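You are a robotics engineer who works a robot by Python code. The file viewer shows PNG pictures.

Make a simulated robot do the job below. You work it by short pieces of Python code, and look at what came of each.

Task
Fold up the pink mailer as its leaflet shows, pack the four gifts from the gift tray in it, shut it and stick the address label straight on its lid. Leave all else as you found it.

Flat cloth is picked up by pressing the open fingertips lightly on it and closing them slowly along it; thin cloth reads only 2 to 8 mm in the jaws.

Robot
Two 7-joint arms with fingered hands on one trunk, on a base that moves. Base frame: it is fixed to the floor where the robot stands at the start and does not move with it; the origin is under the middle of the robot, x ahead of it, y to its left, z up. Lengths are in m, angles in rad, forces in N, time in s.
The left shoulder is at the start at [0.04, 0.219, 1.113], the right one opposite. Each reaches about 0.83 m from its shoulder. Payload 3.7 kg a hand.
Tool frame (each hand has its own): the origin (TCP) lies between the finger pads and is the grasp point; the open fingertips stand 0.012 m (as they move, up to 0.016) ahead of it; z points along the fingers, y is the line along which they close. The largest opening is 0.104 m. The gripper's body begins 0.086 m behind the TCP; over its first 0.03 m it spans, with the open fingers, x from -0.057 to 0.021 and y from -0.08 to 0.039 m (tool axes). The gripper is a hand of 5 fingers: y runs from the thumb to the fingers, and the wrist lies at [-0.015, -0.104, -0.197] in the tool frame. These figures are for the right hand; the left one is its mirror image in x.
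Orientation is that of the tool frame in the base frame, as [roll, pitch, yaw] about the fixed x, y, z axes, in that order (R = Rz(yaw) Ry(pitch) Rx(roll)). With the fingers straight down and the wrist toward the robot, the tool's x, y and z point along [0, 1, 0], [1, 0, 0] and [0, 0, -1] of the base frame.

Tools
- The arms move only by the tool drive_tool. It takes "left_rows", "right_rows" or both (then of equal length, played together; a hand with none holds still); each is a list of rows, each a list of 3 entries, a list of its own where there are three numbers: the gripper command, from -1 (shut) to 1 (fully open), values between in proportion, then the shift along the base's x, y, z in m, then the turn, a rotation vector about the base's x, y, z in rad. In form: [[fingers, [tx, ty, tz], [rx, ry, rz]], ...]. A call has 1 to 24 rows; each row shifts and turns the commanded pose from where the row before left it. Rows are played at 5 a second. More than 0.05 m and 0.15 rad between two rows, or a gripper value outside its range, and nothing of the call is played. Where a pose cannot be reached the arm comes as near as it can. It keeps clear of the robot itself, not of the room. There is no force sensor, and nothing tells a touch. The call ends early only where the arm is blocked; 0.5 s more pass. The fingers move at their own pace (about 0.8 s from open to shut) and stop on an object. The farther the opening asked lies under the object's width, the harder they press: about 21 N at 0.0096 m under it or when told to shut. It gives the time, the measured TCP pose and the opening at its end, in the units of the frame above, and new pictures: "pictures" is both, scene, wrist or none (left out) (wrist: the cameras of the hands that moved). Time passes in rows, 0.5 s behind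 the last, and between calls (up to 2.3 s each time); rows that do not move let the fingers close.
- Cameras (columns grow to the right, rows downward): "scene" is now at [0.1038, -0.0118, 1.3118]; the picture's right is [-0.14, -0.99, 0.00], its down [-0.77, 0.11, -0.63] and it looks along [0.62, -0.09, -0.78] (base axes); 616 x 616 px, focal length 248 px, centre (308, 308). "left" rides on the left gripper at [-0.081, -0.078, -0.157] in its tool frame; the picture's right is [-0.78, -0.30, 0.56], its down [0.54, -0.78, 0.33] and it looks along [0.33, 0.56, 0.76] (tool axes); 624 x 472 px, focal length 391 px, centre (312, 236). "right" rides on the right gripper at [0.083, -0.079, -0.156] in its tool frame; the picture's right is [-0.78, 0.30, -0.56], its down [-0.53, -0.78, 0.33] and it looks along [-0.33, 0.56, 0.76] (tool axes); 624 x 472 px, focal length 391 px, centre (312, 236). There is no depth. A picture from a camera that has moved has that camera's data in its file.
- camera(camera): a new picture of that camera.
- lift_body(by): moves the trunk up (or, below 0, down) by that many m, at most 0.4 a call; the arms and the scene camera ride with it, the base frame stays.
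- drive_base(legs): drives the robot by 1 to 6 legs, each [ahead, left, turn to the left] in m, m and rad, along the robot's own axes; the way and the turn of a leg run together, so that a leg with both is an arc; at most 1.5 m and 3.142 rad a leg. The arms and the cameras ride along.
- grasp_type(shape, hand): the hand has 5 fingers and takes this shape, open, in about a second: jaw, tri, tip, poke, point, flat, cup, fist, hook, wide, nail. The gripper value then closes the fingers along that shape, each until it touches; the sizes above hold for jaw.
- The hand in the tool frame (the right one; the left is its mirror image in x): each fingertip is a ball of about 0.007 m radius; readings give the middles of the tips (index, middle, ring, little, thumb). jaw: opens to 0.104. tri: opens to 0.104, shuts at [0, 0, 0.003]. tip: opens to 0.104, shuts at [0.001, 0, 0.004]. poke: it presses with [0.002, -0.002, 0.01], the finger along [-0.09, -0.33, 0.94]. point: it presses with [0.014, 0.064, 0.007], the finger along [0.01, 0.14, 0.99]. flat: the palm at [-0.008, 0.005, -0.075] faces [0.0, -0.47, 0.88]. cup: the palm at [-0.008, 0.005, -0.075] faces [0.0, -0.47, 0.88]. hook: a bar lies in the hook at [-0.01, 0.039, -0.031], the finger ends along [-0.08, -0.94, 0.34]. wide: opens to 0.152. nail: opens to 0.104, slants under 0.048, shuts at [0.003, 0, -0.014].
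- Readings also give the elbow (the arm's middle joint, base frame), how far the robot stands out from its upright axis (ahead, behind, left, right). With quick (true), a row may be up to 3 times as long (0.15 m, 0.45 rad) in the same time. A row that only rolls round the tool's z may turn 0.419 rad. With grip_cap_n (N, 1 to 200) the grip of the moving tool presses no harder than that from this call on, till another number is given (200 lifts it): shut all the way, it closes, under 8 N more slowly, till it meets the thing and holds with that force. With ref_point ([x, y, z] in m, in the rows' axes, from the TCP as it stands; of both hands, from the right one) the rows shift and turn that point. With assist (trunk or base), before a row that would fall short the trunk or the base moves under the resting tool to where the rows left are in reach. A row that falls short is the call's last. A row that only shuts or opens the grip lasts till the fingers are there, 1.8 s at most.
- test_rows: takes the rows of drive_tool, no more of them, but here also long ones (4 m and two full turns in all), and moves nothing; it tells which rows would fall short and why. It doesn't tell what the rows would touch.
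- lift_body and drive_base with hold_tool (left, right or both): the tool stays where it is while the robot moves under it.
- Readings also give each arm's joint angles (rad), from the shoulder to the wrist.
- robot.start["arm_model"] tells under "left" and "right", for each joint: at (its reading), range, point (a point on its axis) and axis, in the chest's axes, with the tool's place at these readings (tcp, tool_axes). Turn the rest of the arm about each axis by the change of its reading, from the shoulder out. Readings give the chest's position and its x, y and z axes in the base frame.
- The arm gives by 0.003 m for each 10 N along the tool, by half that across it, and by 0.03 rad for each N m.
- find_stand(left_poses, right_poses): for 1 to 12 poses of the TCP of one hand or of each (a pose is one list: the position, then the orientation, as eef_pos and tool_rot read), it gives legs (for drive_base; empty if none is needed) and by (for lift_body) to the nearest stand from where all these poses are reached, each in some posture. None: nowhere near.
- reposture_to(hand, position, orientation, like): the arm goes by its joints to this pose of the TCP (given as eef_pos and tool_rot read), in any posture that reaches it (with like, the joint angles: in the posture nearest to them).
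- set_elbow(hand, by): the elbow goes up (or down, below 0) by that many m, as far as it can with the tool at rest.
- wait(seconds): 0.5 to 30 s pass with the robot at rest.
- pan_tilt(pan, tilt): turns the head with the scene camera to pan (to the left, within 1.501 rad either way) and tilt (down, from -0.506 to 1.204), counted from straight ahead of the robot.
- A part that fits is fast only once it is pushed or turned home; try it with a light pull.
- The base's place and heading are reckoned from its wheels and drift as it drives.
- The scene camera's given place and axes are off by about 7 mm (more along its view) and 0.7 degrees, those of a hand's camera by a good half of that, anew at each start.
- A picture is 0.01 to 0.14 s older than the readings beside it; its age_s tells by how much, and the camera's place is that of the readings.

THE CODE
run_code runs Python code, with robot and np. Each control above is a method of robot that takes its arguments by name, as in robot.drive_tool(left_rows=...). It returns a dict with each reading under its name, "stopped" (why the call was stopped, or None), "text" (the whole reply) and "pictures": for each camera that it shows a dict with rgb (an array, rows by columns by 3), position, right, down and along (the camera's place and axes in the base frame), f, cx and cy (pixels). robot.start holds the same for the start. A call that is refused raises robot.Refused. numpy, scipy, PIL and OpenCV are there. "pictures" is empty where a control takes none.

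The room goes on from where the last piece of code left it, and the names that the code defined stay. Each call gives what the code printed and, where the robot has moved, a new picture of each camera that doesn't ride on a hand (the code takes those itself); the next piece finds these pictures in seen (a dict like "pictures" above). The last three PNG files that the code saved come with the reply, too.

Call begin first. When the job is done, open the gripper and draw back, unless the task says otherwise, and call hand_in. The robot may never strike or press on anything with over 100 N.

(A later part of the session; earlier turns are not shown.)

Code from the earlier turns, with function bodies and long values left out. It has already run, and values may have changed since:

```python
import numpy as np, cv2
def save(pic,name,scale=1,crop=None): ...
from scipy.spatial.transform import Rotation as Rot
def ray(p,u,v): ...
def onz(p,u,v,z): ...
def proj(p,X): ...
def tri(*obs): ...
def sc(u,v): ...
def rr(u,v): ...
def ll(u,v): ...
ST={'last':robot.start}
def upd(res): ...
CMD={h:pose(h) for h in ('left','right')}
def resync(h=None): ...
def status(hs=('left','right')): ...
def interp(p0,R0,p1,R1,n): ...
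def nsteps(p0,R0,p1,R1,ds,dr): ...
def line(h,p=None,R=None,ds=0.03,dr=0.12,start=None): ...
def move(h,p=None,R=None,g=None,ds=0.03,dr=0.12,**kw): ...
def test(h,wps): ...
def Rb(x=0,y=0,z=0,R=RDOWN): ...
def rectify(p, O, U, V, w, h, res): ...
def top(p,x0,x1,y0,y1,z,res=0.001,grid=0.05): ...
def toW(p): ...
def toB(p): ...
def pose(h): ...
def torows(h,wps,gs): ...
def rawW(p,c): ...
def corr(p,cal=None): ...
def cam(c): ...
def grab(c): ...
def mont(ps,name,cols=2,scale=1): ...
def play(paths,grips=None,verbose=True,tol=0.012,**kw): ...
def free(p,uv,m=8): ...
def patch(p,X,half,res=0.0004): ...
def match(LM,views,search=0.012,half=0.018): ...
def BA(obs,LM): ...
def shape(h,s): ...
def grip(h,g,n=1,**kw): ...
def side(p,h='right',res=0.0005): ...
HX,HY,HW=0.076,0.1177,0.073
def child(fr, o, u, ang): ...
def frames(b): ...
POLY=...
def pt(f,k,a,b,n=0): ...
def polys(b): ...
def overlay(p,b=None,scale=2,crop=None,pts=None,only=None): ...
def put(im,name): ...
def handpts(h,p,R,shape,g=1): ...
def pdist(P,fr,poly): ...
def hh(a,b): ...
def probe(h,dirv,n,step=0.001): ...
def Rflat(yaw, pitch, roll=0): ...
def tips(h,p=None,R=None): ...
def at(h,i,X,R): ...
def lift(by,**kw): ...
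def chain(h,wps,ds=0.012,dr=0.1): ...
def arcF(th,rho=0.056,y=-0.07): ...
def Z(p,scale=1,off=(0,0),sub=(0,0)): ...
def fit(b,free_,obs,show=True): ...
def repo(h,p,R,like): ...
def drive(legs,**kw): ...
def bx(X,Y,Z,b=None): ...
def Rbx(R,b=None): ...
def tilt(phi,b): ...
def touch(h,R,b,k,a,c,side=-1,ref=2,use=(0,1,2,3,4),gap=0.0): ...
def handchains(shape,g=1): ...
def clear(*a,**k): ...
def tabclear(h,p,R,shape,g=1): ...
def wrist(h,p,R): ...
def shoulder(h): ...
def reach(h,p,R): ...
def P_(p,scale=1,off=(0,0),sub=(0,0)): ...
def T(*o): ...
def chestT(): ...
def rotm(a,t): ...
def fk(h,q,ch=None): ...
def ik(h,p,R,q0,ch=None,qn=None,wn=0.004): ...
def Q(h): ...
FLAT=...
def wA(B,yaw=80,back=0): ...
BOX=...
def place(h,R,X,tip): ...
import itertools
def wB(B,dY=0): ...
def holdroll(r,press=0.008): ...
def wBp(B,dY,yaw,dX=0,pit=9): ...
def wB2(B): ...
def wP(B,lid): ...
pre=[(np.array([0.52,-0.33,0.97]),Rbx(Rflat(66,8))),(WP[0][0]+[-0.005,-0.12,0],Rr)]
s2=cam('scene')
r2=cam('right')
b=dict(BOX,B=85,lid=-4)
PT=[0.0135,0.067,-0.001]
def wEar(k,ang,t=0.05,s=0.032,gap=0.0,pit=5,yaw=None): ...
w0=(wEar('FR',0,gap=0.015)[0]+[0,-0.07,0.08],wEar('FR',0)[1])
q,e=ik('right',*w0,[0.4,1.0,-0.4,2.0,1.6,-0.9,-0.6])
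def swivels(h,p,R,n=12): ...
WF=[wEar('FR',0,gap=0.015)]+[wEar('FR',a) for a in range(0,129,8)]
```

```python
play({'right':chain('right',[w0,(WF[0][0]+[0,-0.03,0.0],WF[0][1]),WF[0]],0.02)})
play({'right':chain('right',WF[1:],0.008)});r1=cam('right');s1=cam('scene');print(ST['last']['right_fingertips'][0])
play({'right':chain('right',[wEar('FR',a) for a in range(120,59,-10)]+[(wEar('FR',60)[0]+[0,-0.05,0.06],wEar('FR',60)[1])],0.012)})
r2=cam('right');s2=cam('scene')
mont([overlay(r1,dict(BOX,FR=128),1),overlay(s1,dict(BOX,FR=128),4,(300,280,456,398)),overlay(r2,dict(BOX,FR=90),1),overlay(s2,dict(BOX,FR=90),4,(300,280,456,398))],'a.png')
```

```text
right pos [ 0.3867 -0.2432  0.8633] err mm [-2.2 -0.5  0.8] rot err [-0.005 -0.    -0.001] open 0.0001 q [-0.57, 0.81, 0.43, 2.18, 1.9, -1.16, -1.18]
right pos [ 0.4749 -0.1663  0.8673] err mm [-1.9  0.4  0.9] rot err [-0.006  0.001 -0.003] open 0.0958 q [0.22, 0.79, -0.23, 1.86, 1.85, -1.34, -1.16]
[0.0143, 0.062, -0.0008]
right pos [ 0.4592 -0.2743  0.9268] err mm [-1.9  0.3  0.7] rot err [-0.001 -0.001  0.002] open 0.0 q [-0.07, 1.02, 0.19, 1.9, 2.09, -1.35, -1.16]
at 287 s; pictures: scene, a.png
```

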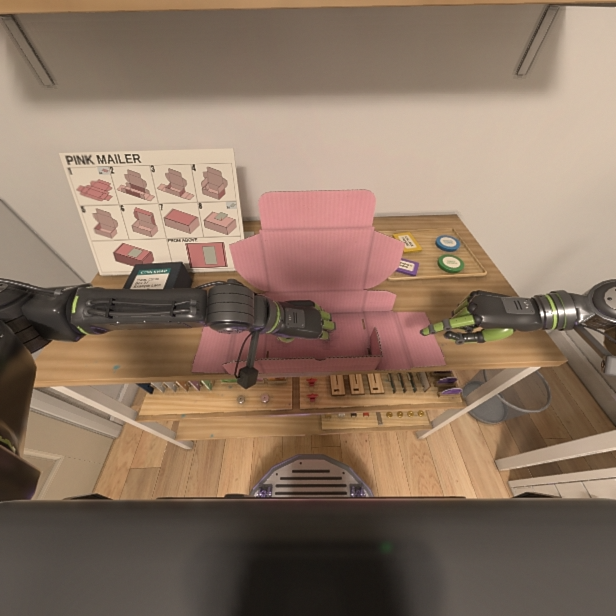

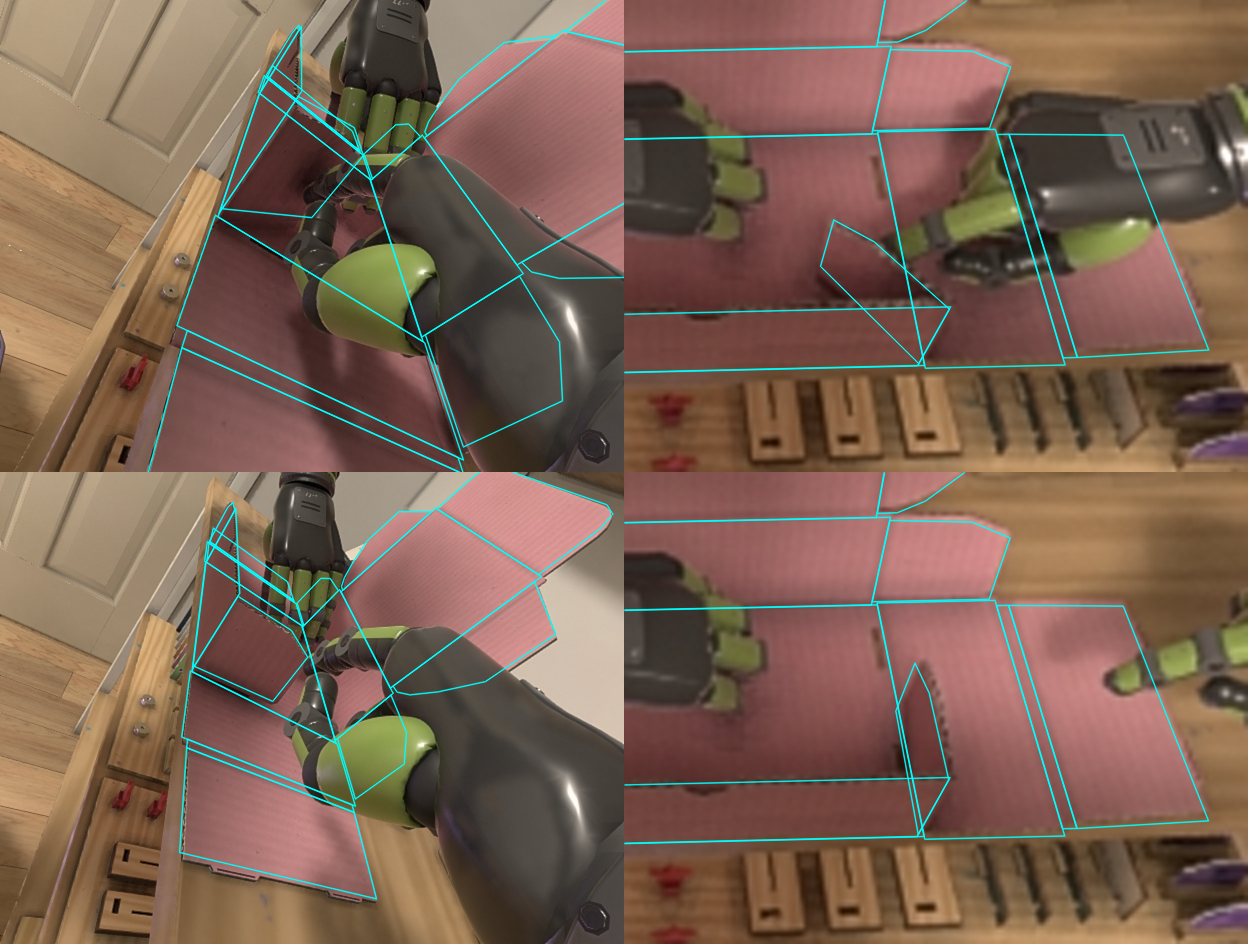

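```python
play({'right':chain('right',[wEar('FR',60)]+[wEar('FR',a) for a in range(72,137,8)],0.01)+[wEar('FR',136)]*3})
play({'right':chain('right',[wEar('FR',a) for a in range(126,65,-10)]+[(wEar('FR',66)[0]+[0,-0.07,0.0],wEar('FR',66)[1])],0.012)})
BOX['FR']=93
wb=wEar('BR',0,gap=0.015)
pre=[(wb[0]+[-0.03,-0.065,0.01],Rbx(Rflat(90,5))),(wb[0]+[0,-0.06,0.005],Rbx(Rflat(92,5))),wb]
WB=[wEar('BR',a) for a in range(0,137,8)]
ch=chain('right',pre,0.02)
print([clear('right',*w,'point',1,BOX,0.01) for w in ch],[reach('right',*w) for w in pre])
r_=test('right',pre+WB)
if 'every row' in r_['text']:
    play({'right':ch})
    play({'right':chain('right',WB,0.008)+[WB[-1]]*3});r1=cam('right');s1=cam('scene')
    play({'right':chain('right',[wEar('BR',a) for a in range(126,65,-10)]+[(wEar('BR',66)[0]+[-0.02,-0.07,0.05],wEar('BR',66)[1])],0.012)})
    r2=cam('right');s2=cam('scene')
    mont([overlay(r1,dict(BOX,BR=136),1),overlay(s1,dict(BOX,BR=136),4,(300,280,456,398)),overlay(r2,dict(BOX,BR=93),1),overlay(s2,dict(BOX,BR=93),4,(300,280,456,398))],'a.png')
```

```text
right pos [ 0.4714 -0.1598  0.867 ] err mm [-1.9  0.9  0.8] rot err [ 0.001 -0.003 -0.008] open 0.0958 q [0.22, 0.8, -0.25, 1.88, 1.86, -1.32, -1.16]
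right pos [ 0.4649 -0.2905  0.8676] err mm [-0.3 -0.3  1.4] rot err [ 0.004  0.002 -0.004] open 0.0958 q [-0.07, 0.97, 0.1, 1.74, 2.06, -1.37, -1.35]
[{}, {}, {}, {}, {}, {}, {}, {}, {}, {}, {}, {}, {}] [0.561, 0.591, 0.584]
every row is in reach
right fingertips at the last pose, as now bent (base frame): [[0.652, -0.358, 0.897], [0.684, -0.444, 0.917], [0.7, -0.447, 0.92], [0.712, -0.447, 0.924], [0.651, -0.399, 0.907]]
right pos [ 0.6227 -0.2325  0.863 ] err mm [-1.9  1.6  1.3] rot err [-0.001 -0.002 -0.001] open 0.0958 q [0.9, 0.53, -0.44, 0.8, 1.77, -1.81, -1.65]
right pos [ 0.5458 -0.1587  0.8694] err mm [-1.9  0.2  2. ] rot err [ 0.001  0.002 -0.001] open 0.0958 q [0.48, 0.66, -0.34, 1.58, 1.81, -1.44, -1.2]
right pos [ 0.5322 -0.2863  0.9188] err mm [-1.7 -0.5  1.4] rot err [ 0.002 -0.004 -0.005] open 0.0958 q [0.56, 0.85, -0.24, 1.38, 2.02, -1.74, -1.37]
at 308 s; pictures: scene, a.png
```

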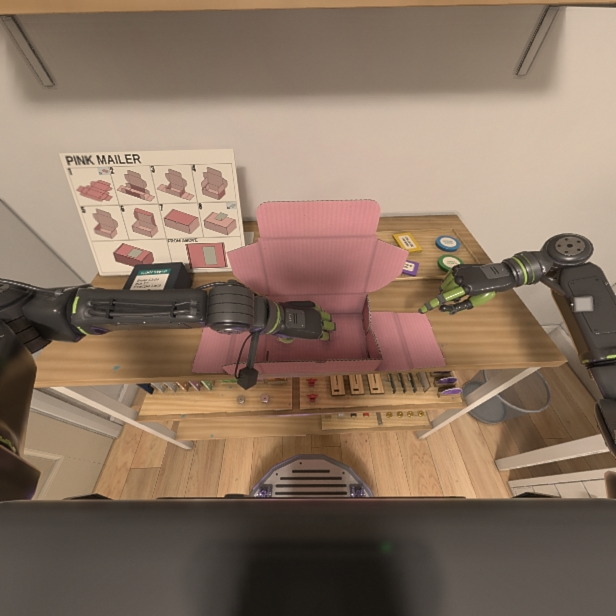

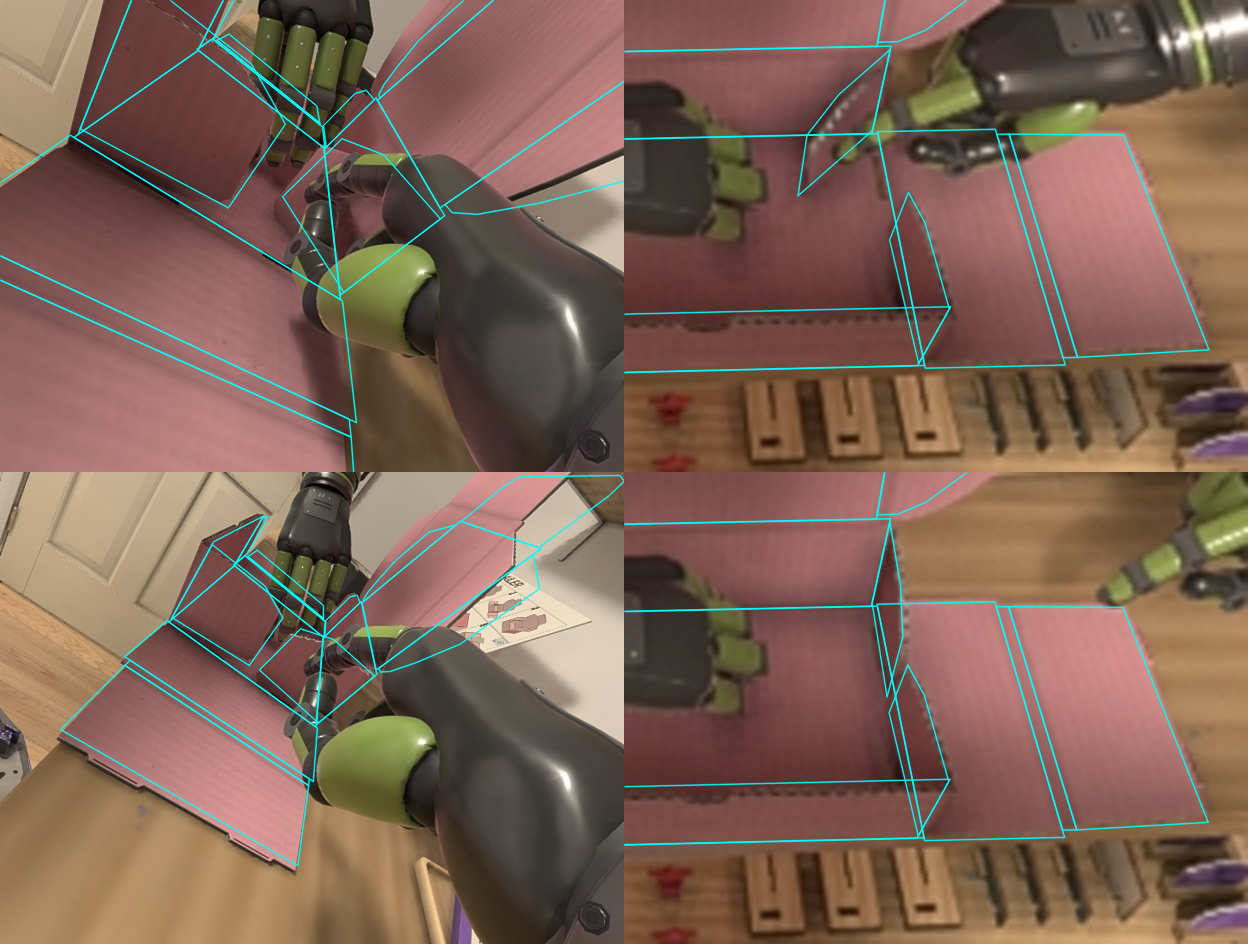

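```python
BOX.update(FR=92,BR=90,B=91,lid=-3,F=84)
p,R=CMD['left'];play({'left':chain('left',[(p+[0,0,0.015],R),(p+[-0.01,0.01,0.11],Rb(z=-85,y=-12)),(np.array([0.50,0.25,1.04]),Rb(z=-30)),(np.array([0.54,0.43,1.03]),Rb(z=-5,y=-5))],0.025)})
d1=cam('left')
move('left',[0.50,0.53,1.0],Rb(z=-35,y=-20));d2=cam('left')
put(overlay(d1,None,2.5,(230,40,624,400)),'a.png');put(overlay(d2,None,2.5,(230,0,624,360)),'b.png')
```

```text
left pos [0.5403 0.4301 1.0309] err mm [0.3 0.1 0.9] rot err [ 0.001  0.001 -0.004] open 0.0813 q [1.59, 1.63, -1.37, 1.97, 1.46, -1.06, 0.29]
left pos [0.498  0.5306 0.9993] err mm [-2.   0.6 -0.7] rot err [-0.    -0.002  0.   ] open 0.0813 q [1.7, 1.78, -1.66, 1.49, 2.41, -1.04, -1.14]
at 315 s; pictures: scene, a.png, b.png
```

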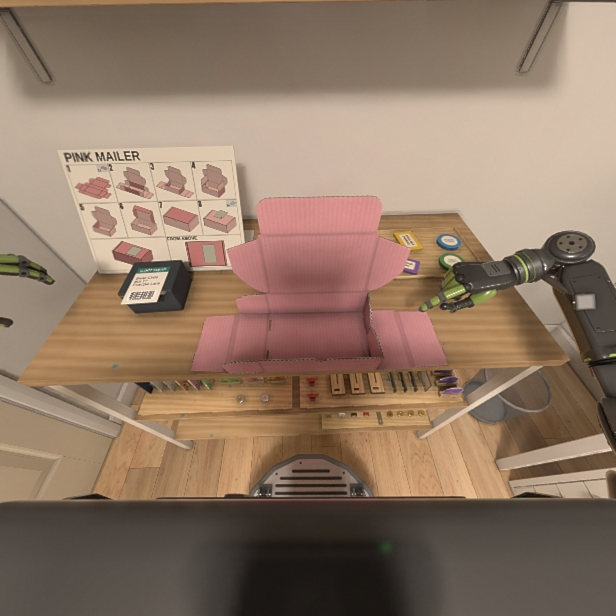

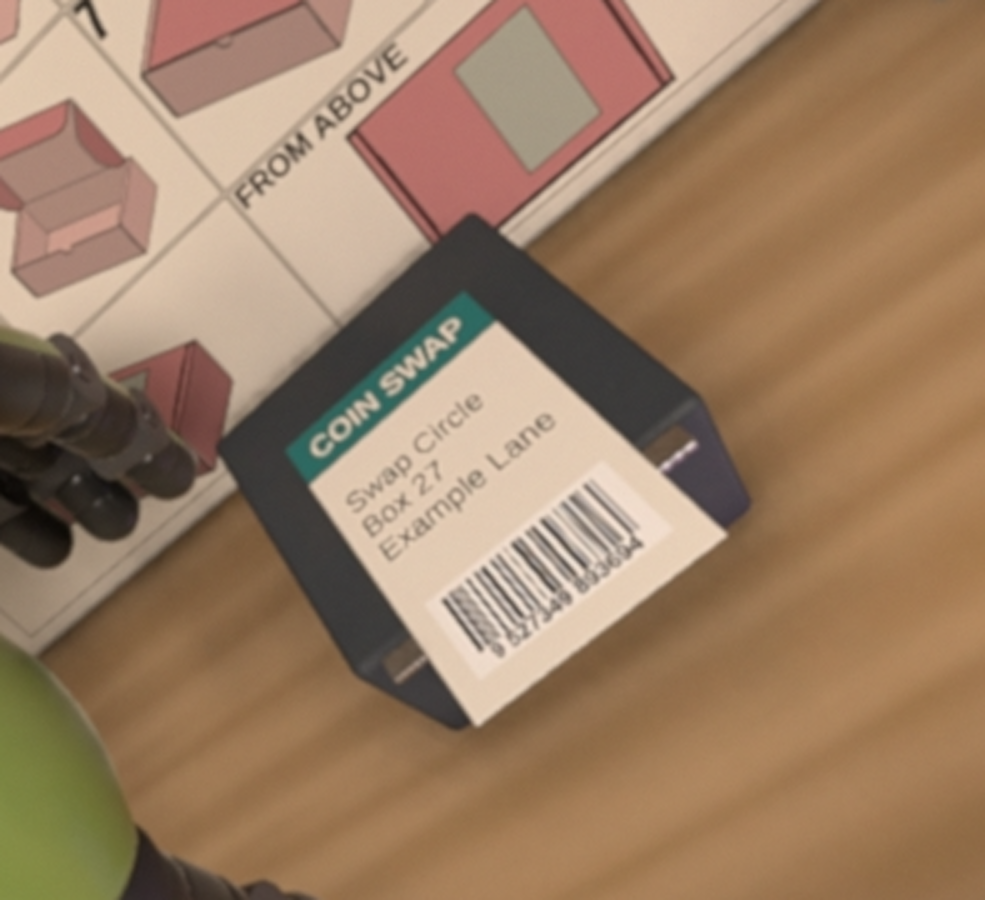

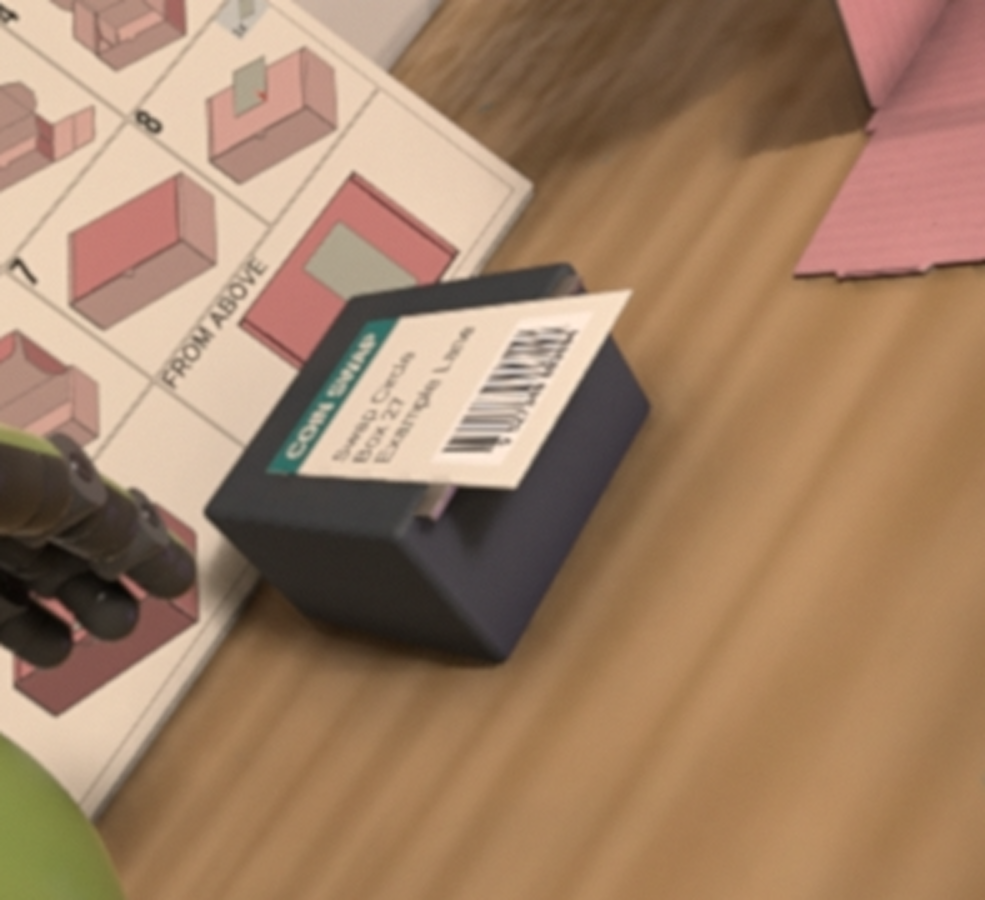

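```python
a=P_(d1,2.5,(230,40));b_=P_(d2,2.5,(230,0))
LAB=np.array([T(a(476,727),b_(514,489)),T(a(728,535),b_(632,290)),T(a(466,291),b_(369,321)),T(a(286,451),b_(266,473))])
PR=np.array([T(a(357,673),b_(401,536)),T(a(702,395),b_(572,264)),T(a(472,212),b_(351,298)),T(a(218,443),b_(205,512))]);T(a(750,503),b_(651,405))
def prclear(h,p,R,shape,g=1):
    P,r=handpts(h,p,R,shape,g)
    w=wrist(h,p,R);P=np.vstack([P,w]);r=np.append(r,0.055)
    lo=np.array([0.54,0.30,0.86]);hi=np.array([0.705,0.43,0.945])
    return round(float((np.linalg.norm(P-np.clip(P,lo,hi),axis=1)-r).min())*1000,1)
for a_ in (0,20,45,90,136):
    ok=[]
    for yaw,pit in itertools.product((65,75,85,95),(5,12,20,28)):
        w=wEar('BL',a_,yaw=yaw,pit=pit,s=0.036);c=clear('left',*w,'point',1,dict(BOX,BL=a_,FL=92),0.02)
        if c.get('BL',0)>-2 and min([v for k,v in c.items() if k!='BL']+[20])>3 and prclear('left',*w,'point')>12: ok.append((yaw,pit,int(prclear('left',*w,'point'))))
    print(a_,ok)
```

```text
[0.5399 0.411  0.9353] [[-0.8, -0.3], [0.7, -0.0]]
[0.546  0.3353 0.9362] [[-1.1, -0.4], [0.9, -0.2]]
[0.658  0.3445 0.9364] [[-0.9, -0.3], [0.7, -0.0]]
[0.6532 0.4204 0.9349] [[-0.9, -0.3], [0.8, 0.1]]
[0.5714 0.4328 0.9333] [[0.4, 0.2], [-0.4, -0.0]]
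[0.5826 0.3165 0.9317] [[-0.2, -0.1], [0.1, -0.0]]
[0.6872 0.327  0.9329] [[-1.1, -0.4], [0.9, -0.0]]
[0.678  0.4414 0.9319] [[-0.4, -0.1], [0.4, 0.0]]
[0.5815 0.3175 0.8632] [[-0.2, -0.1], [0.2, -0.0]]
0 [(75, 28, 39), (85, 20, 18), (85, 28, 40), (95, 20, 19), (95, 28, 41)]
20 [(65, 20, 22), (65, 28, 41), (75, 20, 18), (75, 28, 39), (85, 20, 18), (85, 28, 40), (95, 20, 19), (95, 28, 41)]
45 [(65, 20, 27), (65, 28, 46), (75, 20, 22), (75, 28, 43), (85, 20, 21), (85, 28, 43), (95, 20, 23), (95, 28, 45)]
90 [(65, 5, 33), (65, 12, 39), (65, 20, 52), (65, 28, 70), (75, 5, 15), (75, 12, 26), (75, 20, 45), (75, 28, 66), (85, 12, 17), (85, 20, 41), (85, 28, 64), (95, 12, 17), (95, 20, 43)]
136 [(65, 5, 52), (65, 12, 64), (65, 20, 80), (75, 5, 18), (75, 12, 38)]
at 315 s; pictures: none, as the robot has not moved
```

```python
move('left',[0.46,0.36,1.04],Rflat(-60,25))
shape('left','point')
move('right',[0.52,-0.27,1.02],Rb(z=80))
shape('right','jaw')
HOLDR=(bx(-0.008,-0.025,0.012),Rbx(Rb(z=88)))
def rollhold(H,r,press,h='right'):
    p,R=H;c=p+R.apply([0.003 if h=='right' else -0.003,0,0.004]);ax=R.apply([0,1,0])*(-1 if h=='right' else 1);Rr=Rot.from_rotvec(np.radians(r)*ax)
    return (c+Rr.apply(p-c)-[0,0,press],Rr*R)
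h=rollhold(HOLDR,8,0.006);print(np.round(wrist('right',*h),3),clear('right',*rollhold(HOLDR,8,0),'jaw',.6,BOX,0.03))
test('right',[(h[0]+[0,-0.04,0.12],h[1]),(h[0]+[0,0,0.10],h[1]),h])
```

```text
left pos [0.4594 0.3578 1.0377] err mm [-0.6 -2.2 -2.3] rot err [ 0.002 -0.002 -0.005] open 0.0813 q [1.66, 1.66, -1.41, 1.95, 2.18, -1.25, -0.78]
point 0.0003 [[-0.0139, 0.0669, -0.0017], [0.0086, -0.0072, -0.0522], [0.0252, -0.0101, -0.0604], [0.0366, -0.011, -0.0606], [-0.0182, 0.0332, -0.0271]] [0.4595 0.358  1.0376]
right pos [ 0.5171 -0.2681  1.0218] err mm [-2.9  1.9  1.8] rot err [-0.004 -0.002 -0.003] open 0.0958 q [0.88, 0.98, -0.37, 1.83, 1.78, -1.74, -0.66]
jaw 0.0958 [[0.0059, 0.0547, 0.0043], [-0.0109, 0.0552, 0.0037], [-0.0278, 0.0522, 0.0019], [-0.0418, 0.0477, -0.0154], [0.0018, -0.0537, 0.0042]] [ 0.5173 -0.2688  1.0215]
[ 0.473 -0.145  1.067] {'base': 0.6, 'FR': 29.2}
every row is in reach
right fingertips at the last pose, as now bent (base frame): [[0.584, -0.247, 0.867], [0.601, -0.245, 0.868], [0.616, -0.245, 0.873], [0.629, -0.247, 0.893], [0.602, -0.361, 0.869]]
at 321 s; pictures: scene
```

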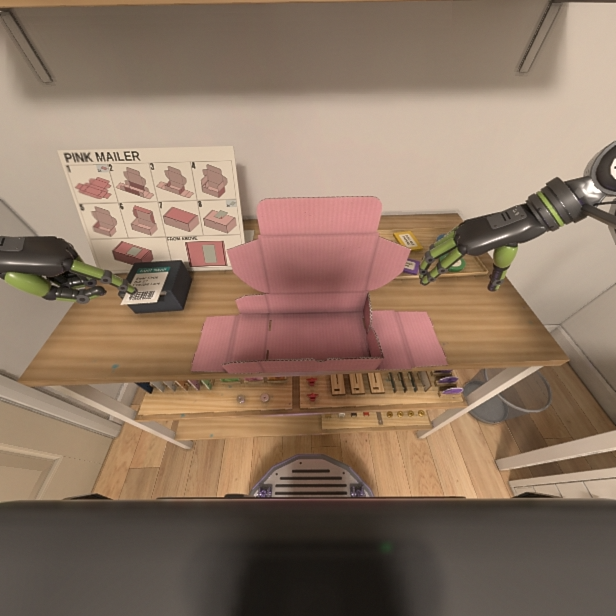

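```python
play({'right':chain('right',[(np.array([0.48,-0.2,1.0]),h[1]),(h[0]+[0,0,0.11],h[1]),(h[0]+[0,0,0.012],h[1])],0.02)},{'right':0.6});move('right',*h,ds=0.005)
move('left',[0.43,0.30,0.99],Rflat(-70,20))
s2=cam('scene');r2=cam('right');l2=cam('left')
mont([overlay(r2,BOX,1),overlay(l2,BOX,1),overlay(s2,BOX,2,(165,180,475,400))],'a.png')
def wEL(k,a,gap=0):
    if k=='FL': return wEar(k,a,gap=gap,yaw=np.interp(a,[0,90,136],[68,75,78]),pit=8)
    return wEar(k,a,gap=gap,s=0.036,yaw=np.interp(a,[0,45,90,136],[90,84,75,68]),pit=np.interp(a,[0,45,90,136],[24,24,20,14]))
for k in('FL','BL'):
    for a_ in(0,45,90,136):
        w=wEL(k,a_);print(k,a_,clear('left',*w,'point',1,dict(BOX,**{'FL':92,k:a_}),0.015),prclear('left',*w,'point'),tabclear('left',*w,'point'),reach('left',*w),hh(('left',*w,'point'),('right',*h,'jaw',.6)))
wf=wEL('FL',0,0.015);preF=[(wf[0]+[0,0.04,0.05],wf[1]),(wf[0]+[0,0.03,0.0],wf[1]),wf]
test('left',preF+[wEL('FL',a_) for a_ in range(0,137,17)])
```

```text
right pos [ 0.486  -0.0396  0.8819] err mm [-1.2  1.7  0.5] rot err [-0.006 -0.003 -0.   ] open 0.0828 q [0.75, 0.58, -0.83, 2.09, 1.19, -1.4, -0.45]
right pos [ 0.4852 -0.0398  0.8745] err mm [-1.9  1.5  5.1] rot err [ 0.008 -0.005 -0.001] open 0.0828 q [0.73, 0.58, -0.83, 2.09, 1.18, -1.36, -0.47]
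left pos [0.4317 0.3004 0.9887] err mm [ 1.7  0.4 -1.3] rot err [ 0.002 -0.    -0.   ] open 0.0003 q [1.57, 1.7, -1.52, 2.12, 2.27, -1.06, -0.98]
FL 0 {'FL': -0.5} 118.0 31.1 0.288 142.1
FL 45 {'FL': 1.1} 77.1 29.5 0.322 118.3
FL 90 {'FL': 0.8} 58.1 31.6 0.338 80.3
FL 136 {'FL': 0.0} 73.9 30.7 0.33 49.0
BL 0 {'BL': -0.5} 29.9 31.0 0.483 128.7
BL 45 {'BL': 0.2} 32.2 30.4 0.425 111.2
BL 90 {'BL': 0.8} 45.6 29.9 0.371 77.1
BL 136 {'FL': 13.7, 'BL': 1.1, 'DL': 11.2} 61.1 30.0 0.351 40.1
every row is in reach
left fingertips at the last pose, as now bent (base frame): [[0.551, -0.197, 0.897], [0.542, -0.107, 0.921], [0.555, -0.097, 0.925], [0.566, -0.091, 0.928], [0.533, -0.161, 0.908]]
at 328 s; pictures: scene, a.png
```

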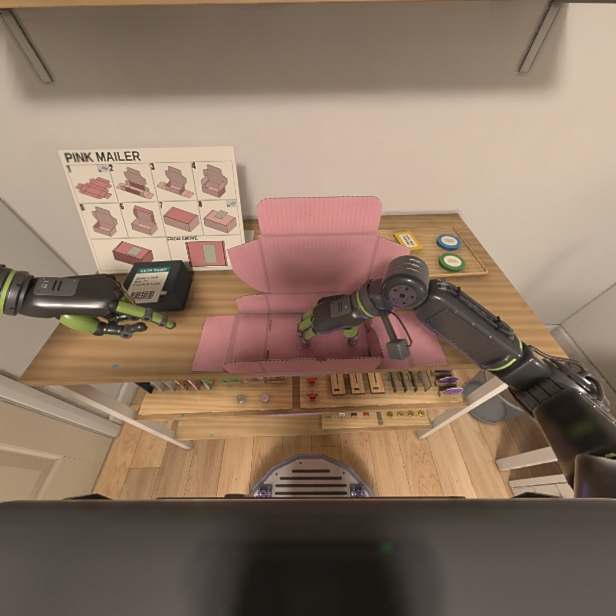

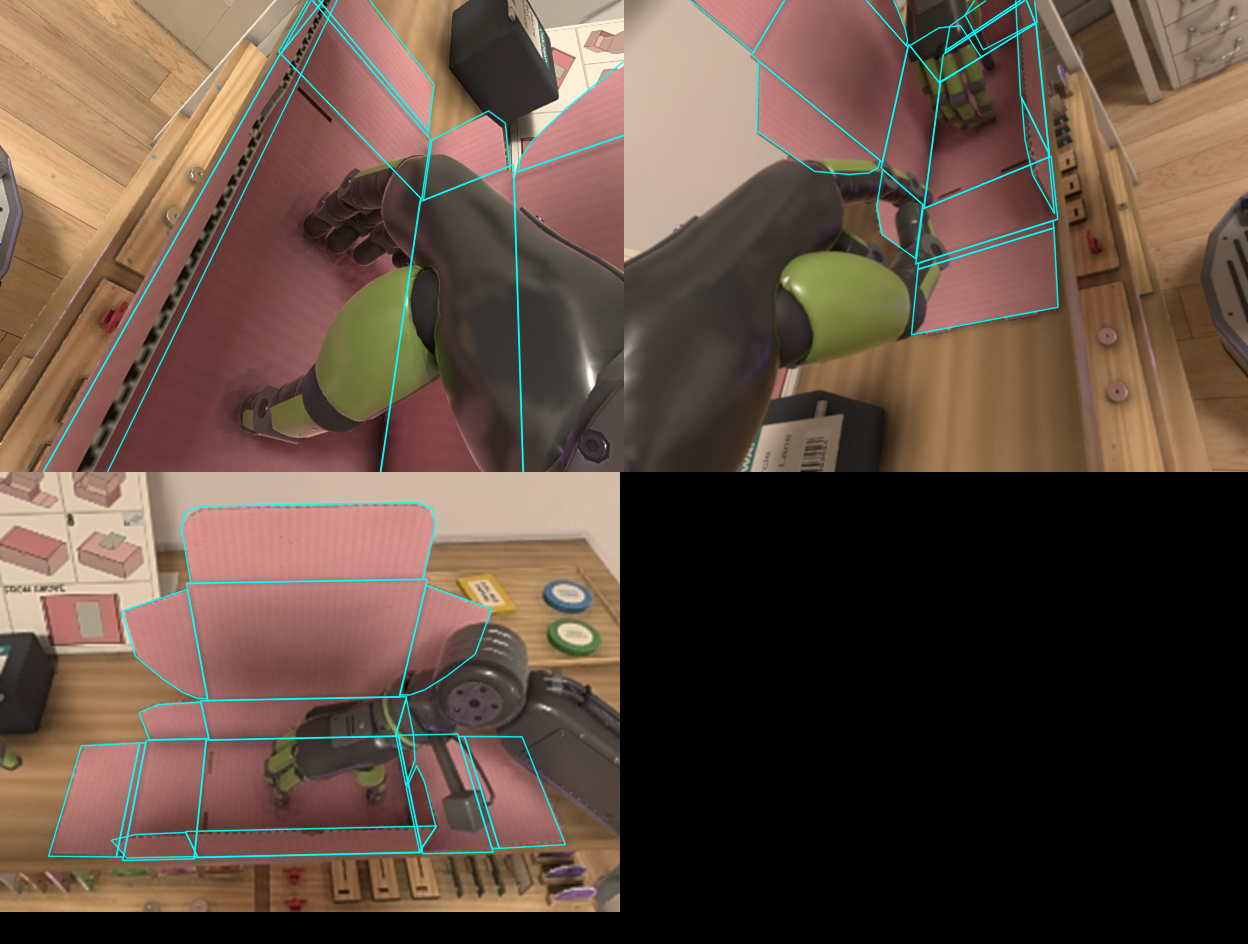

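```python
play({'left':chain('left',preF,0.02)})
play({'left':chain('left',[wEL('FL',a) for a in range(0,137,8)],0.008)+[wEL('FL',136)]*3})
play({'left':chain('left',[wEL('FL',a) for a in range(126,65,-10)]+[(wEL('FL',66)[0]+[0,0.04,0.03],wEL('FL',66)[1])],0.012)})
BOX['FL']=92
wb=wEL('BL',0,0.015)
preB=[(wb[0]+[-0.05,0.055,0.04],Rbx(Rflat(-85,26))),(wb[0]+[0,0.05,0.02],wb[1]),wb]
ch=chain('left',preB,0.02)
print([(clear('left',*w,'point',1,BOX,0.01),prclear('left',*w,'point')) for w in ch])
test('left',preB+[wEL('BL',a_) for a_ in range(0,137,17)])
s2=cam('scene');l2=cam('left')
mont([overlay(l2,BOX,1),overlay(s2,BOX,4,(185,280,341,398))],'a.png')
```

```text
left pos [0.3764 0.2075 0.8639] err mm [-0.1  0.8 -0.5] rot err [-0.001 -0.003  0.002] open 0.0003 q [1.41, 1.7, -2.05, 2.34, 2.44, -0.38, -1.53]
left pos [0.4562 0.1285 0.8719] err mm [ 2.2 -1.2  0.7] rot err [-0.008 -0.004  0.004] open 0.0003 q [1.46, 1.24, -1.97, 2.14, 2.44, -0.34, -1.35]
left pos [0.4486 0.2273 0.9001] err mm [ 0.5 -0.3 -1.2] rot err [-0.006 -0.002  0.002] open 0.0003 q [1.43, 1.54, -1.83, 2.1, 2.53, -0.62, -1.46]
[({}, 42.7), ({}, 28.5), ({}, 22.7), ({}, 24.0), ({}, 24.9), ({}, 23.5), ({}, 18.0), ({}, 13.0), ({}, 9.2), ({}, 18.6), ({}, 28.0), ({}, 30.1)]
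every row is in reach
left fingertips at the last pose, as now bent (base frame): [[0.623, -0.185, 0.896], [0.6, -0.102, 0.93], [0.611, -0.09, 0.934], [0.621, -0.083, 0.937], [0.6, -0.155, 0.912]]
at 340 s; pictures: scene, a.png
```

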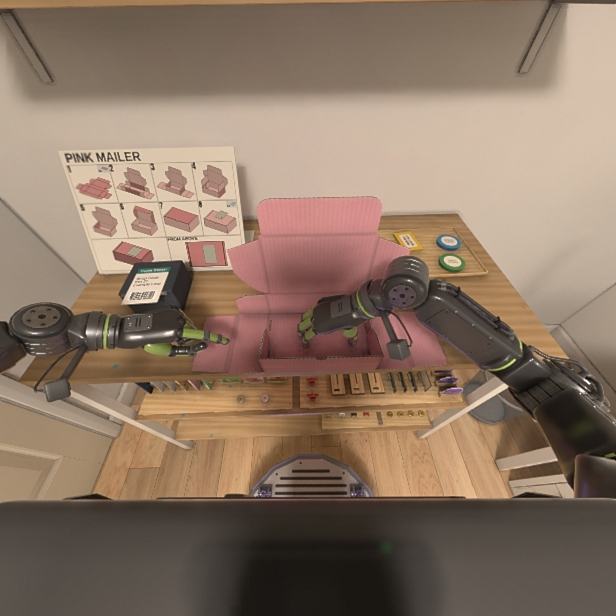

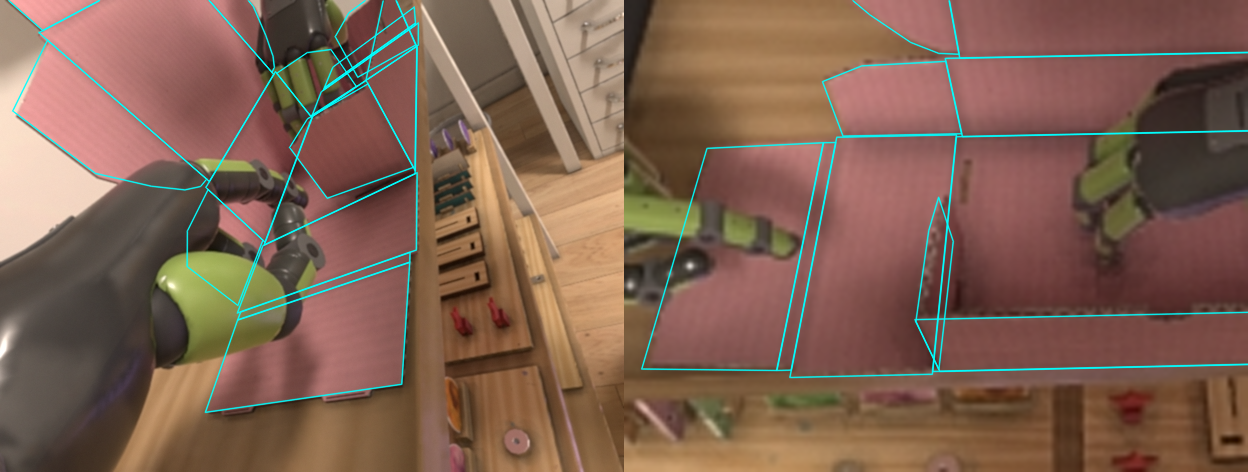

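```python
w1=wEar('BL',0,gap=0.016,s=0.038,yaw=90,pit=33)
preB=[(w1[0]+[-0.07,0.05,0.04],Rbx(Rflat(-82,33))),(w1[0]+[0,0.045,0.015],w1[1]),(w1[0]+[0,0.012,0],Rbx(Rflat(-90,28))),wb]
ch=chain('left',preB,0.02)
cs=[(clear('left',*w,'point',1,BOX,0.008),prclear('left',*w,'point')) for w in ch];print(cs)
if all(not c for c,d in cs) and min(d for c,d in cs)>15:
    play({'left':ch})
    play({'left':chain('left',[wEL('BL',a) for a in range(0,137,8)],0.008)+[wEL('BL',136)]*3});s1=cam('scene')
    play({'left':chain('left',[wEL('BL',a) for a in range(126,65,-10)]+[(wEL('BL',66)[0]+[-0.06,0.05,0.05],wEL('BL',66)[1])],0.012)})
    BOX['BL']=92
    s2=cam('scene');l2=cam('left');r2=cam('right')
    mont([overlay(l2,BOX,1),overlay(r2,BOX,1),overlay(s1,dict(BOX,BL=136),4,(185,270,341,388)),overlay(s2,None,4,(185,270,341,388))],'a.png')
```

```text
[({}, 46.4), ({}, 36.2), ({}, 32.0), ({}, 33.8), ({}, 35.8), ({}, 36.8), ({}, 34.5), ({}, 31.6), ({}, 27.5), ({}, 24.1), ({}, 32.5), ({}, 39.9), ({}, 30.1)]
left pos [0.6035 0.2188 0.8908] err mm [0.8 2.1 1.5] rot err [-0.003 -0.003 -0.   ] open 0.0003 q [1.52, 0.92, -1.75, 1.39, 2.37, -1.07, -1.37]
left pos [0.5134 0.132  0.8758] err mm [-1.3 -0.6 -1. ] rot err [-0.009 -0.005  0.001] open 0.0 q [1.51, 1.14, -1.92, 2.06, 1.89, -0.32, -0.64]
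left pos [0.4667 0.2448 0.9352] err mm [ 1.3  0.3 -0.8] rot err [-0.007 -0.     0.002] open 0.096 q [1.58, 1.44, -1.72, 2.05, 2.19, -0.91, -1.03]
at 354 s; pictures: scene, a.png
```

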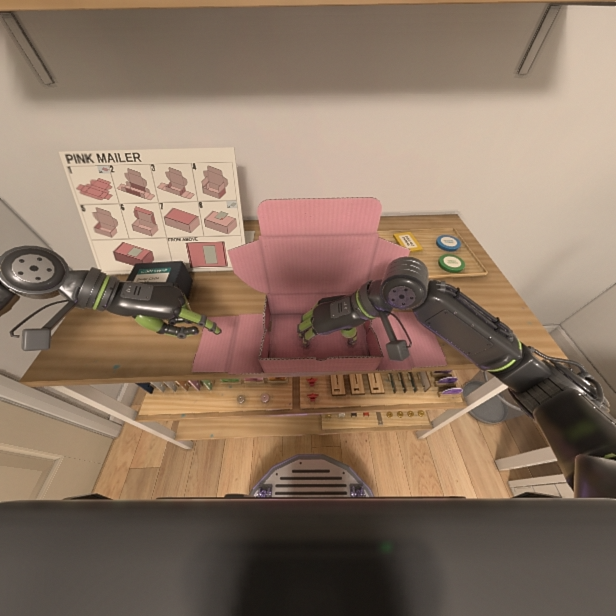

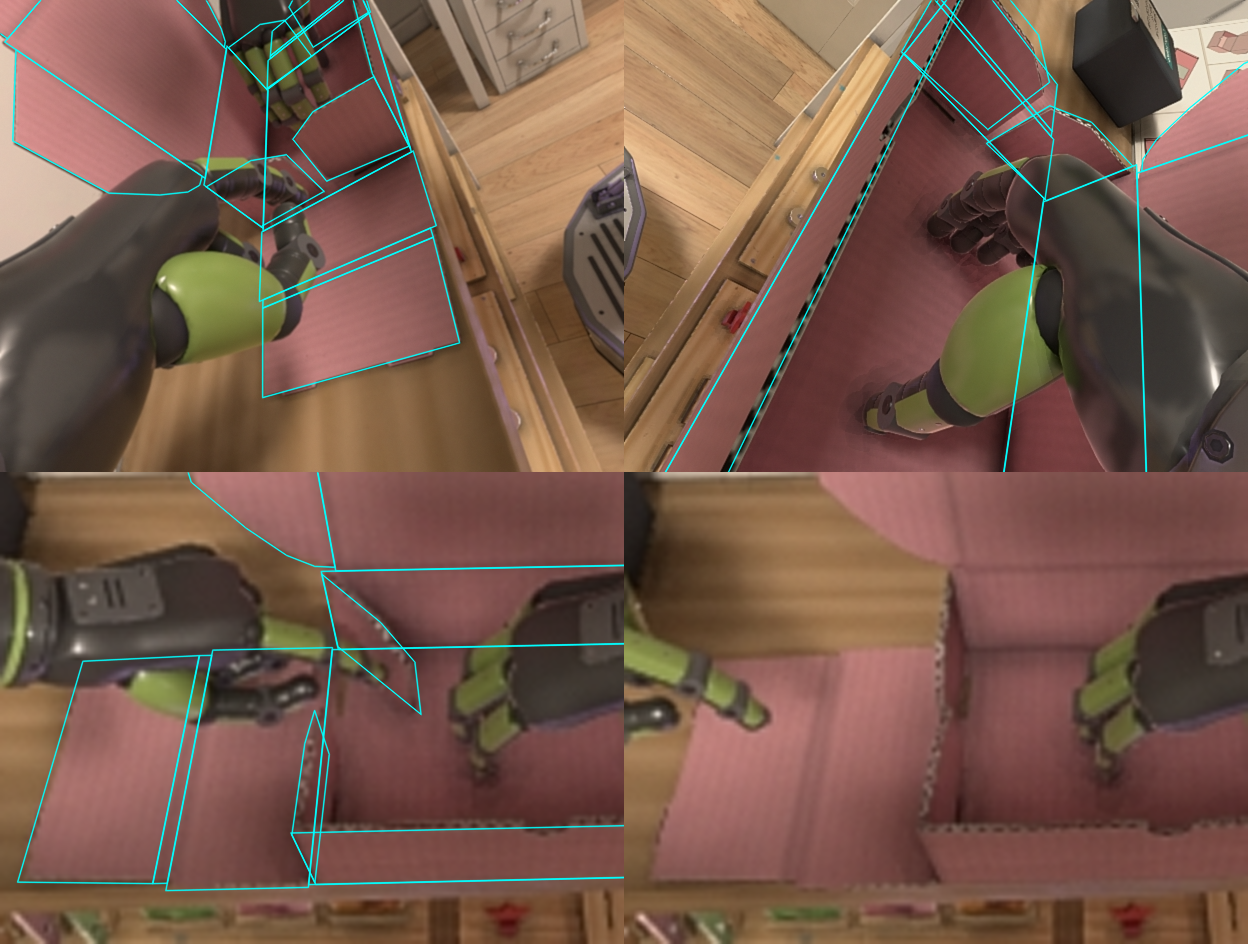

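```python
print(ST['last']['right_fingertips'])
tgt=dict(BOX,x=0.466,y=-0.02,yaw=2.3)
def pushpose(b,dX=0):
    H=(bx(-HX+0.013+dX,0,0.012,b),Rbx(Rb(z=90+3.3),b));return rollhold(H,-10,-0.005)
p,R=CMD['right']
move('right',p+[0,0,0.012],ds=0.005)
w=pushpose(BOX,0.02);print(clear('right',*w,'jaw',.6,BOX,0.02),clear('right',*pushpose(BOX),'jaw',.6,BOX,0.02))
play({'right':chain('right',[w],0.012)})
play({'right':chain('right',[pushpose(tgt)],0.005)})
BOX=tgt
HOLDR=(bx(0.0,-0.028,0.012),Rbx(Rb(z=88)));h=rollhold(HOLDR,8,0.006)
play({'right':chain('right',[pushpose(tgt,0.02),(h[0]+[0,0,0.012],h[1])],0.012)});move('right',*h,ds=0.005)
s2=cam('scene');l2=cam('left');r2=cam('right')
mont([overlay(l2,BOX,1),overlay(r2,BOX,1)],'b.png');put(overlay(s2,BOX,4,(170,200,470,410)),'a.png')
```

```text
[[0.0057, 0.049, 0.0038], [-0.0108, 0.0488, 0.0034], [-0.0279, 0.0491, -0.0002], [-0.0433, 0.0497, -0.0148], [-0.0003, -0.0483, 0.0042]]
right pos [ 0.4854 -0.0402  0.8828] err mm [-1.8  1.   1.4] rot err [-0.004 -0.003 -0.   ] open 0.0813 q [0.74, 0.58, -0.83, 2.09, 1.19, -1.39, -0.46]
{'base': 3.6, 'F': 18.5} {'base': 3.6, 'F': -1.3}
right pos [ 0.4528 -0.0174  0.8809] err mm [-0.  -0.4  1.5] rot err [-0.001 -0.002  0.004] open 0.081 q [0.8, 0.46, -0.86, 1.91, 1.44, -1.52, -0.44]
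right pos [ 0.4014 -0.0227  0.8829] err mm [-2.3 -0.3  3.5] rot err [-0.004 -0.001  0.001] open 0.0821 q [0.74, 0.52, -0.87, 2.1, 1.41, -1.52, -0.34]
right pos [ 0.4649 -0.046   0.8822] err mm [-1.6  2.   0.8] rot err [-0.005  0.001  0.003] open 0.081 q [0.72, 0.62, -0.83, 2.16, 1.2, -1.39, -0.44]
right pos [ 0.4644 -0.0468  0.8736] err mm [-2.1  1.2  4.2] rot err [ 0.009 -0.001  0.002] open 0.0809 q [0.69, 0.63, -0.83, 2.16, 1.19, -1.36, -0.46]
at 362 s; pictures: scene, b.png, a.png
```

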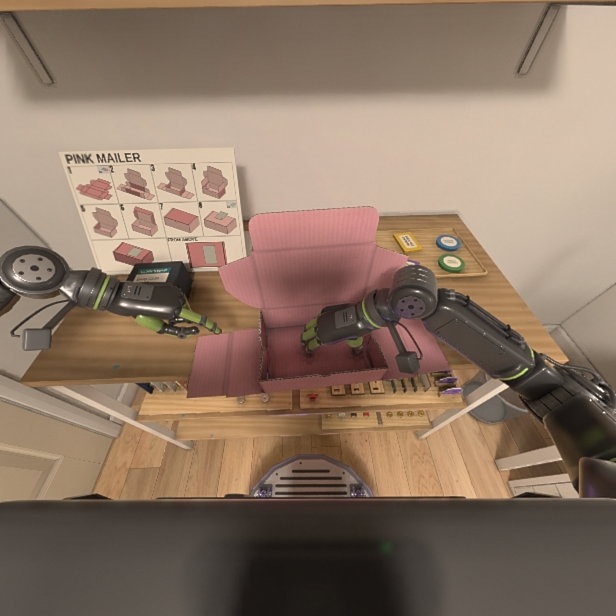

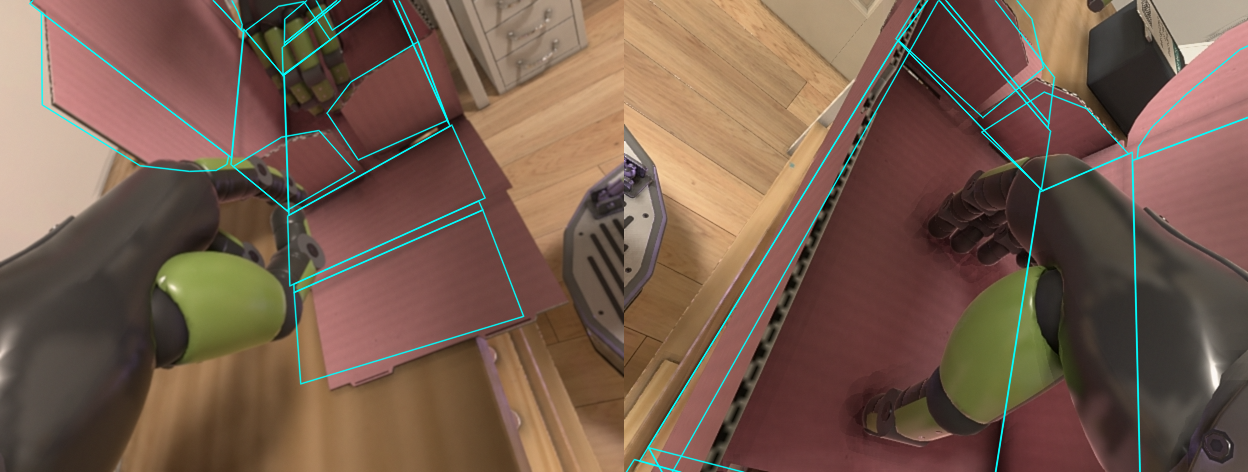

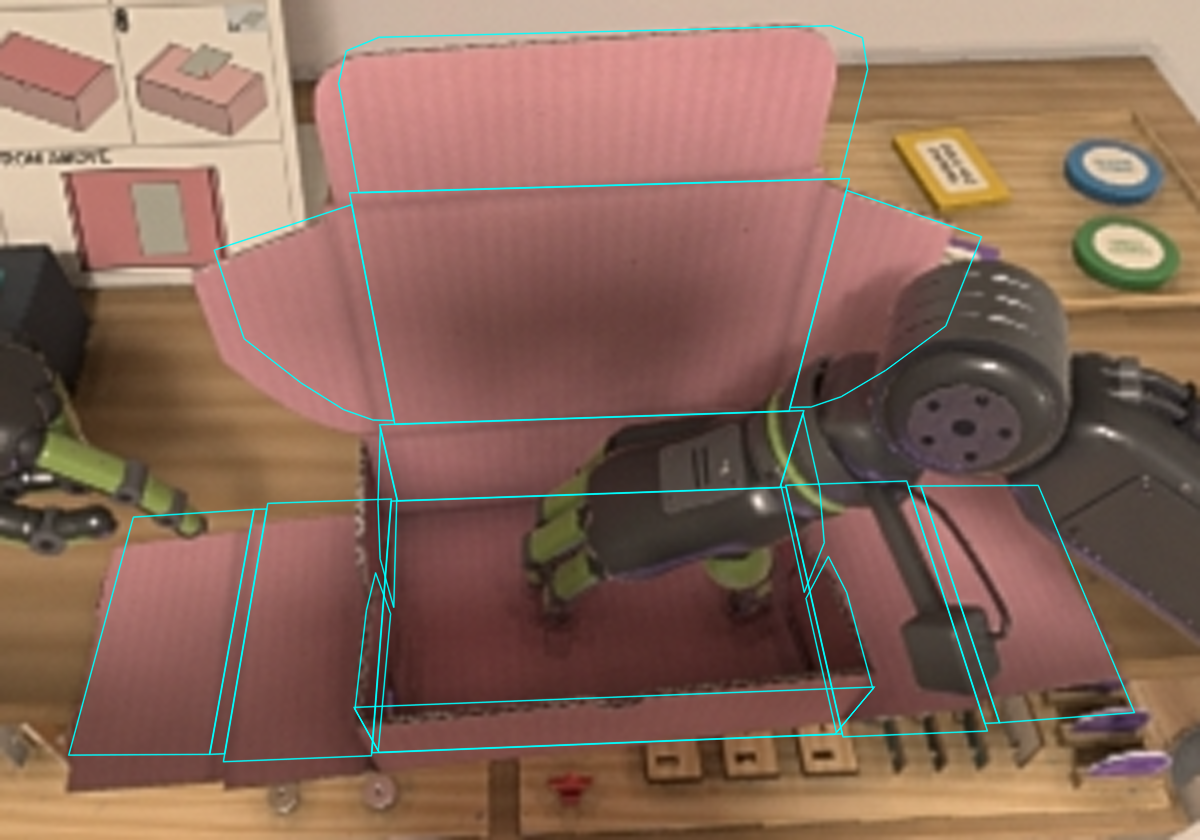

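```python
z=Z(s2,4,(170,200));zl=Z(l2)
BOX=fit(dict(BOX,yaw=6),['x','y','yaw','F','B','lid'],[z('IL',.07,.071,67,790),z('IL',.07,-.071,114,548),z('IR',.07,-.071,1114,683),zl('IL',.07,.071,567,303),zl('IL',.07,-.071,329,386),zl('SL',HW,.0775,511,188),z('F',HW,0,615,703),z('B',HW,.114,362,438),z('DL',.064,-.12,194,270),z('lid',.148,-.106,826,178),zl('DL',.064,-.12,52,104)])
mont([overlay(l2,BOX,1),overlay(r2,BOX,1),overlay(s2,BOX,2,(170,200,470,410))],'b.png')
def contact(h,R,shape,g,b,keys,X,tip,n,gap=0.0):
    # put tip at X, then slide along n (pointing away from the panel) until the hand just touches the panels in keys
    p,_=place(h,R,X,tip);f=frames(b);n=np.array(n)
    def d(t):
        P,r=handpts(h,p+t*n,R,shape,g);return min((pdist(P,f[k],POLY[k])-r).min() for k in keys)
    t=0.06
    for i in range(60):
        dd=d(t)-gap
        if dd<0.0002 or t<-0.02: break
        t-=max(dd,0.0002)*0.9
    return p+t*n,R
def wSide(k,a,X,s=0.062,yaw=60,pit=10,roll=0,gap=0):
    h='right' if k=='R' else 'left';sg=1 if k=='R' else -1
    b=dict(BOX,**{'S'+k:a});f=frames(b)
    return contact(h,Rbx(Rflat(sg*yaw,pit,sg*roll)),'flat',1,b,['S'+k,'M'+k,'I'+k],pt(f,'S'+k,s,X*sg,-0.009),FLAT[1],-f['S'+k][3],gap)
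SP=[(0,-0.052,0.085,35,6),(15,-0.045,0.08,42,6),(30,-0.035,0.07,55,8),(45,-0.025,0.064,68,10),(60,-0.02,0.06,76,10),(75,-0.02,0.06,80,10),(92,-0.02,0.06,82,10)]
for a,X,s_,yw,pi_ in SP:
    w=wSide('L',a,X,s_,yw,pi_);print(a,np.round(tips('left',*w)[0]*0+w[1].apply(np.array(FLAT[1])*[-1,1,1])+w[0],3),clear('left',*w,'flat',1,dict(BOX,SL=a),0.012),tabclear('left',*w,'flat'),prclear('left',*w,'flat'),reach('left',*w))
```

```text
{'x': 0.4611, 'y': -0.0156, 'yaw': 5.6, 'F': 85.3, 'B': 88.6, 'lid': 0.0} res [2.9 1.  3.2 0.4 3.9 2.5 0.3 0.3 1.6 0.9 5.1]
0 [0.389 0.181 0.847] {'SL': 4.5, 'ML': 5.0, 'IL': 0.2} 99 165.3 0.254
15 [0.397 0.177 0.871] {'SL': 0.1, 'ML': 0.1, 'IL': 0.7} 99 152.5 0.246
30 [0.408 0.165 0.887] {'SL': 0.1, 'ML': 1.5, 'IL': 3.6} 18.0 137.7 0.257
45 [0.419 0.151 0.901] {'SL': 0.1, 'ML': 2.8, 'IL': 6.4} 33.2 128.6 0.281
60 [0.426 0.137 0.91 ] {'SL': 0.1, 'ML': 6.1, 'IL': 11.5} 42.4 117.6 0.301
75 [0.427 0.124 0.919] {'SL': 0.1, 'ML': 7.3} 50.6 109.6 0.306
92 [0.429 0.107 0.923] {'FL': 3.8, 'SL': 0.1, 'ML': 7.3} 55.3 105.6 0.304
at 362 s; pictures: b.png
```

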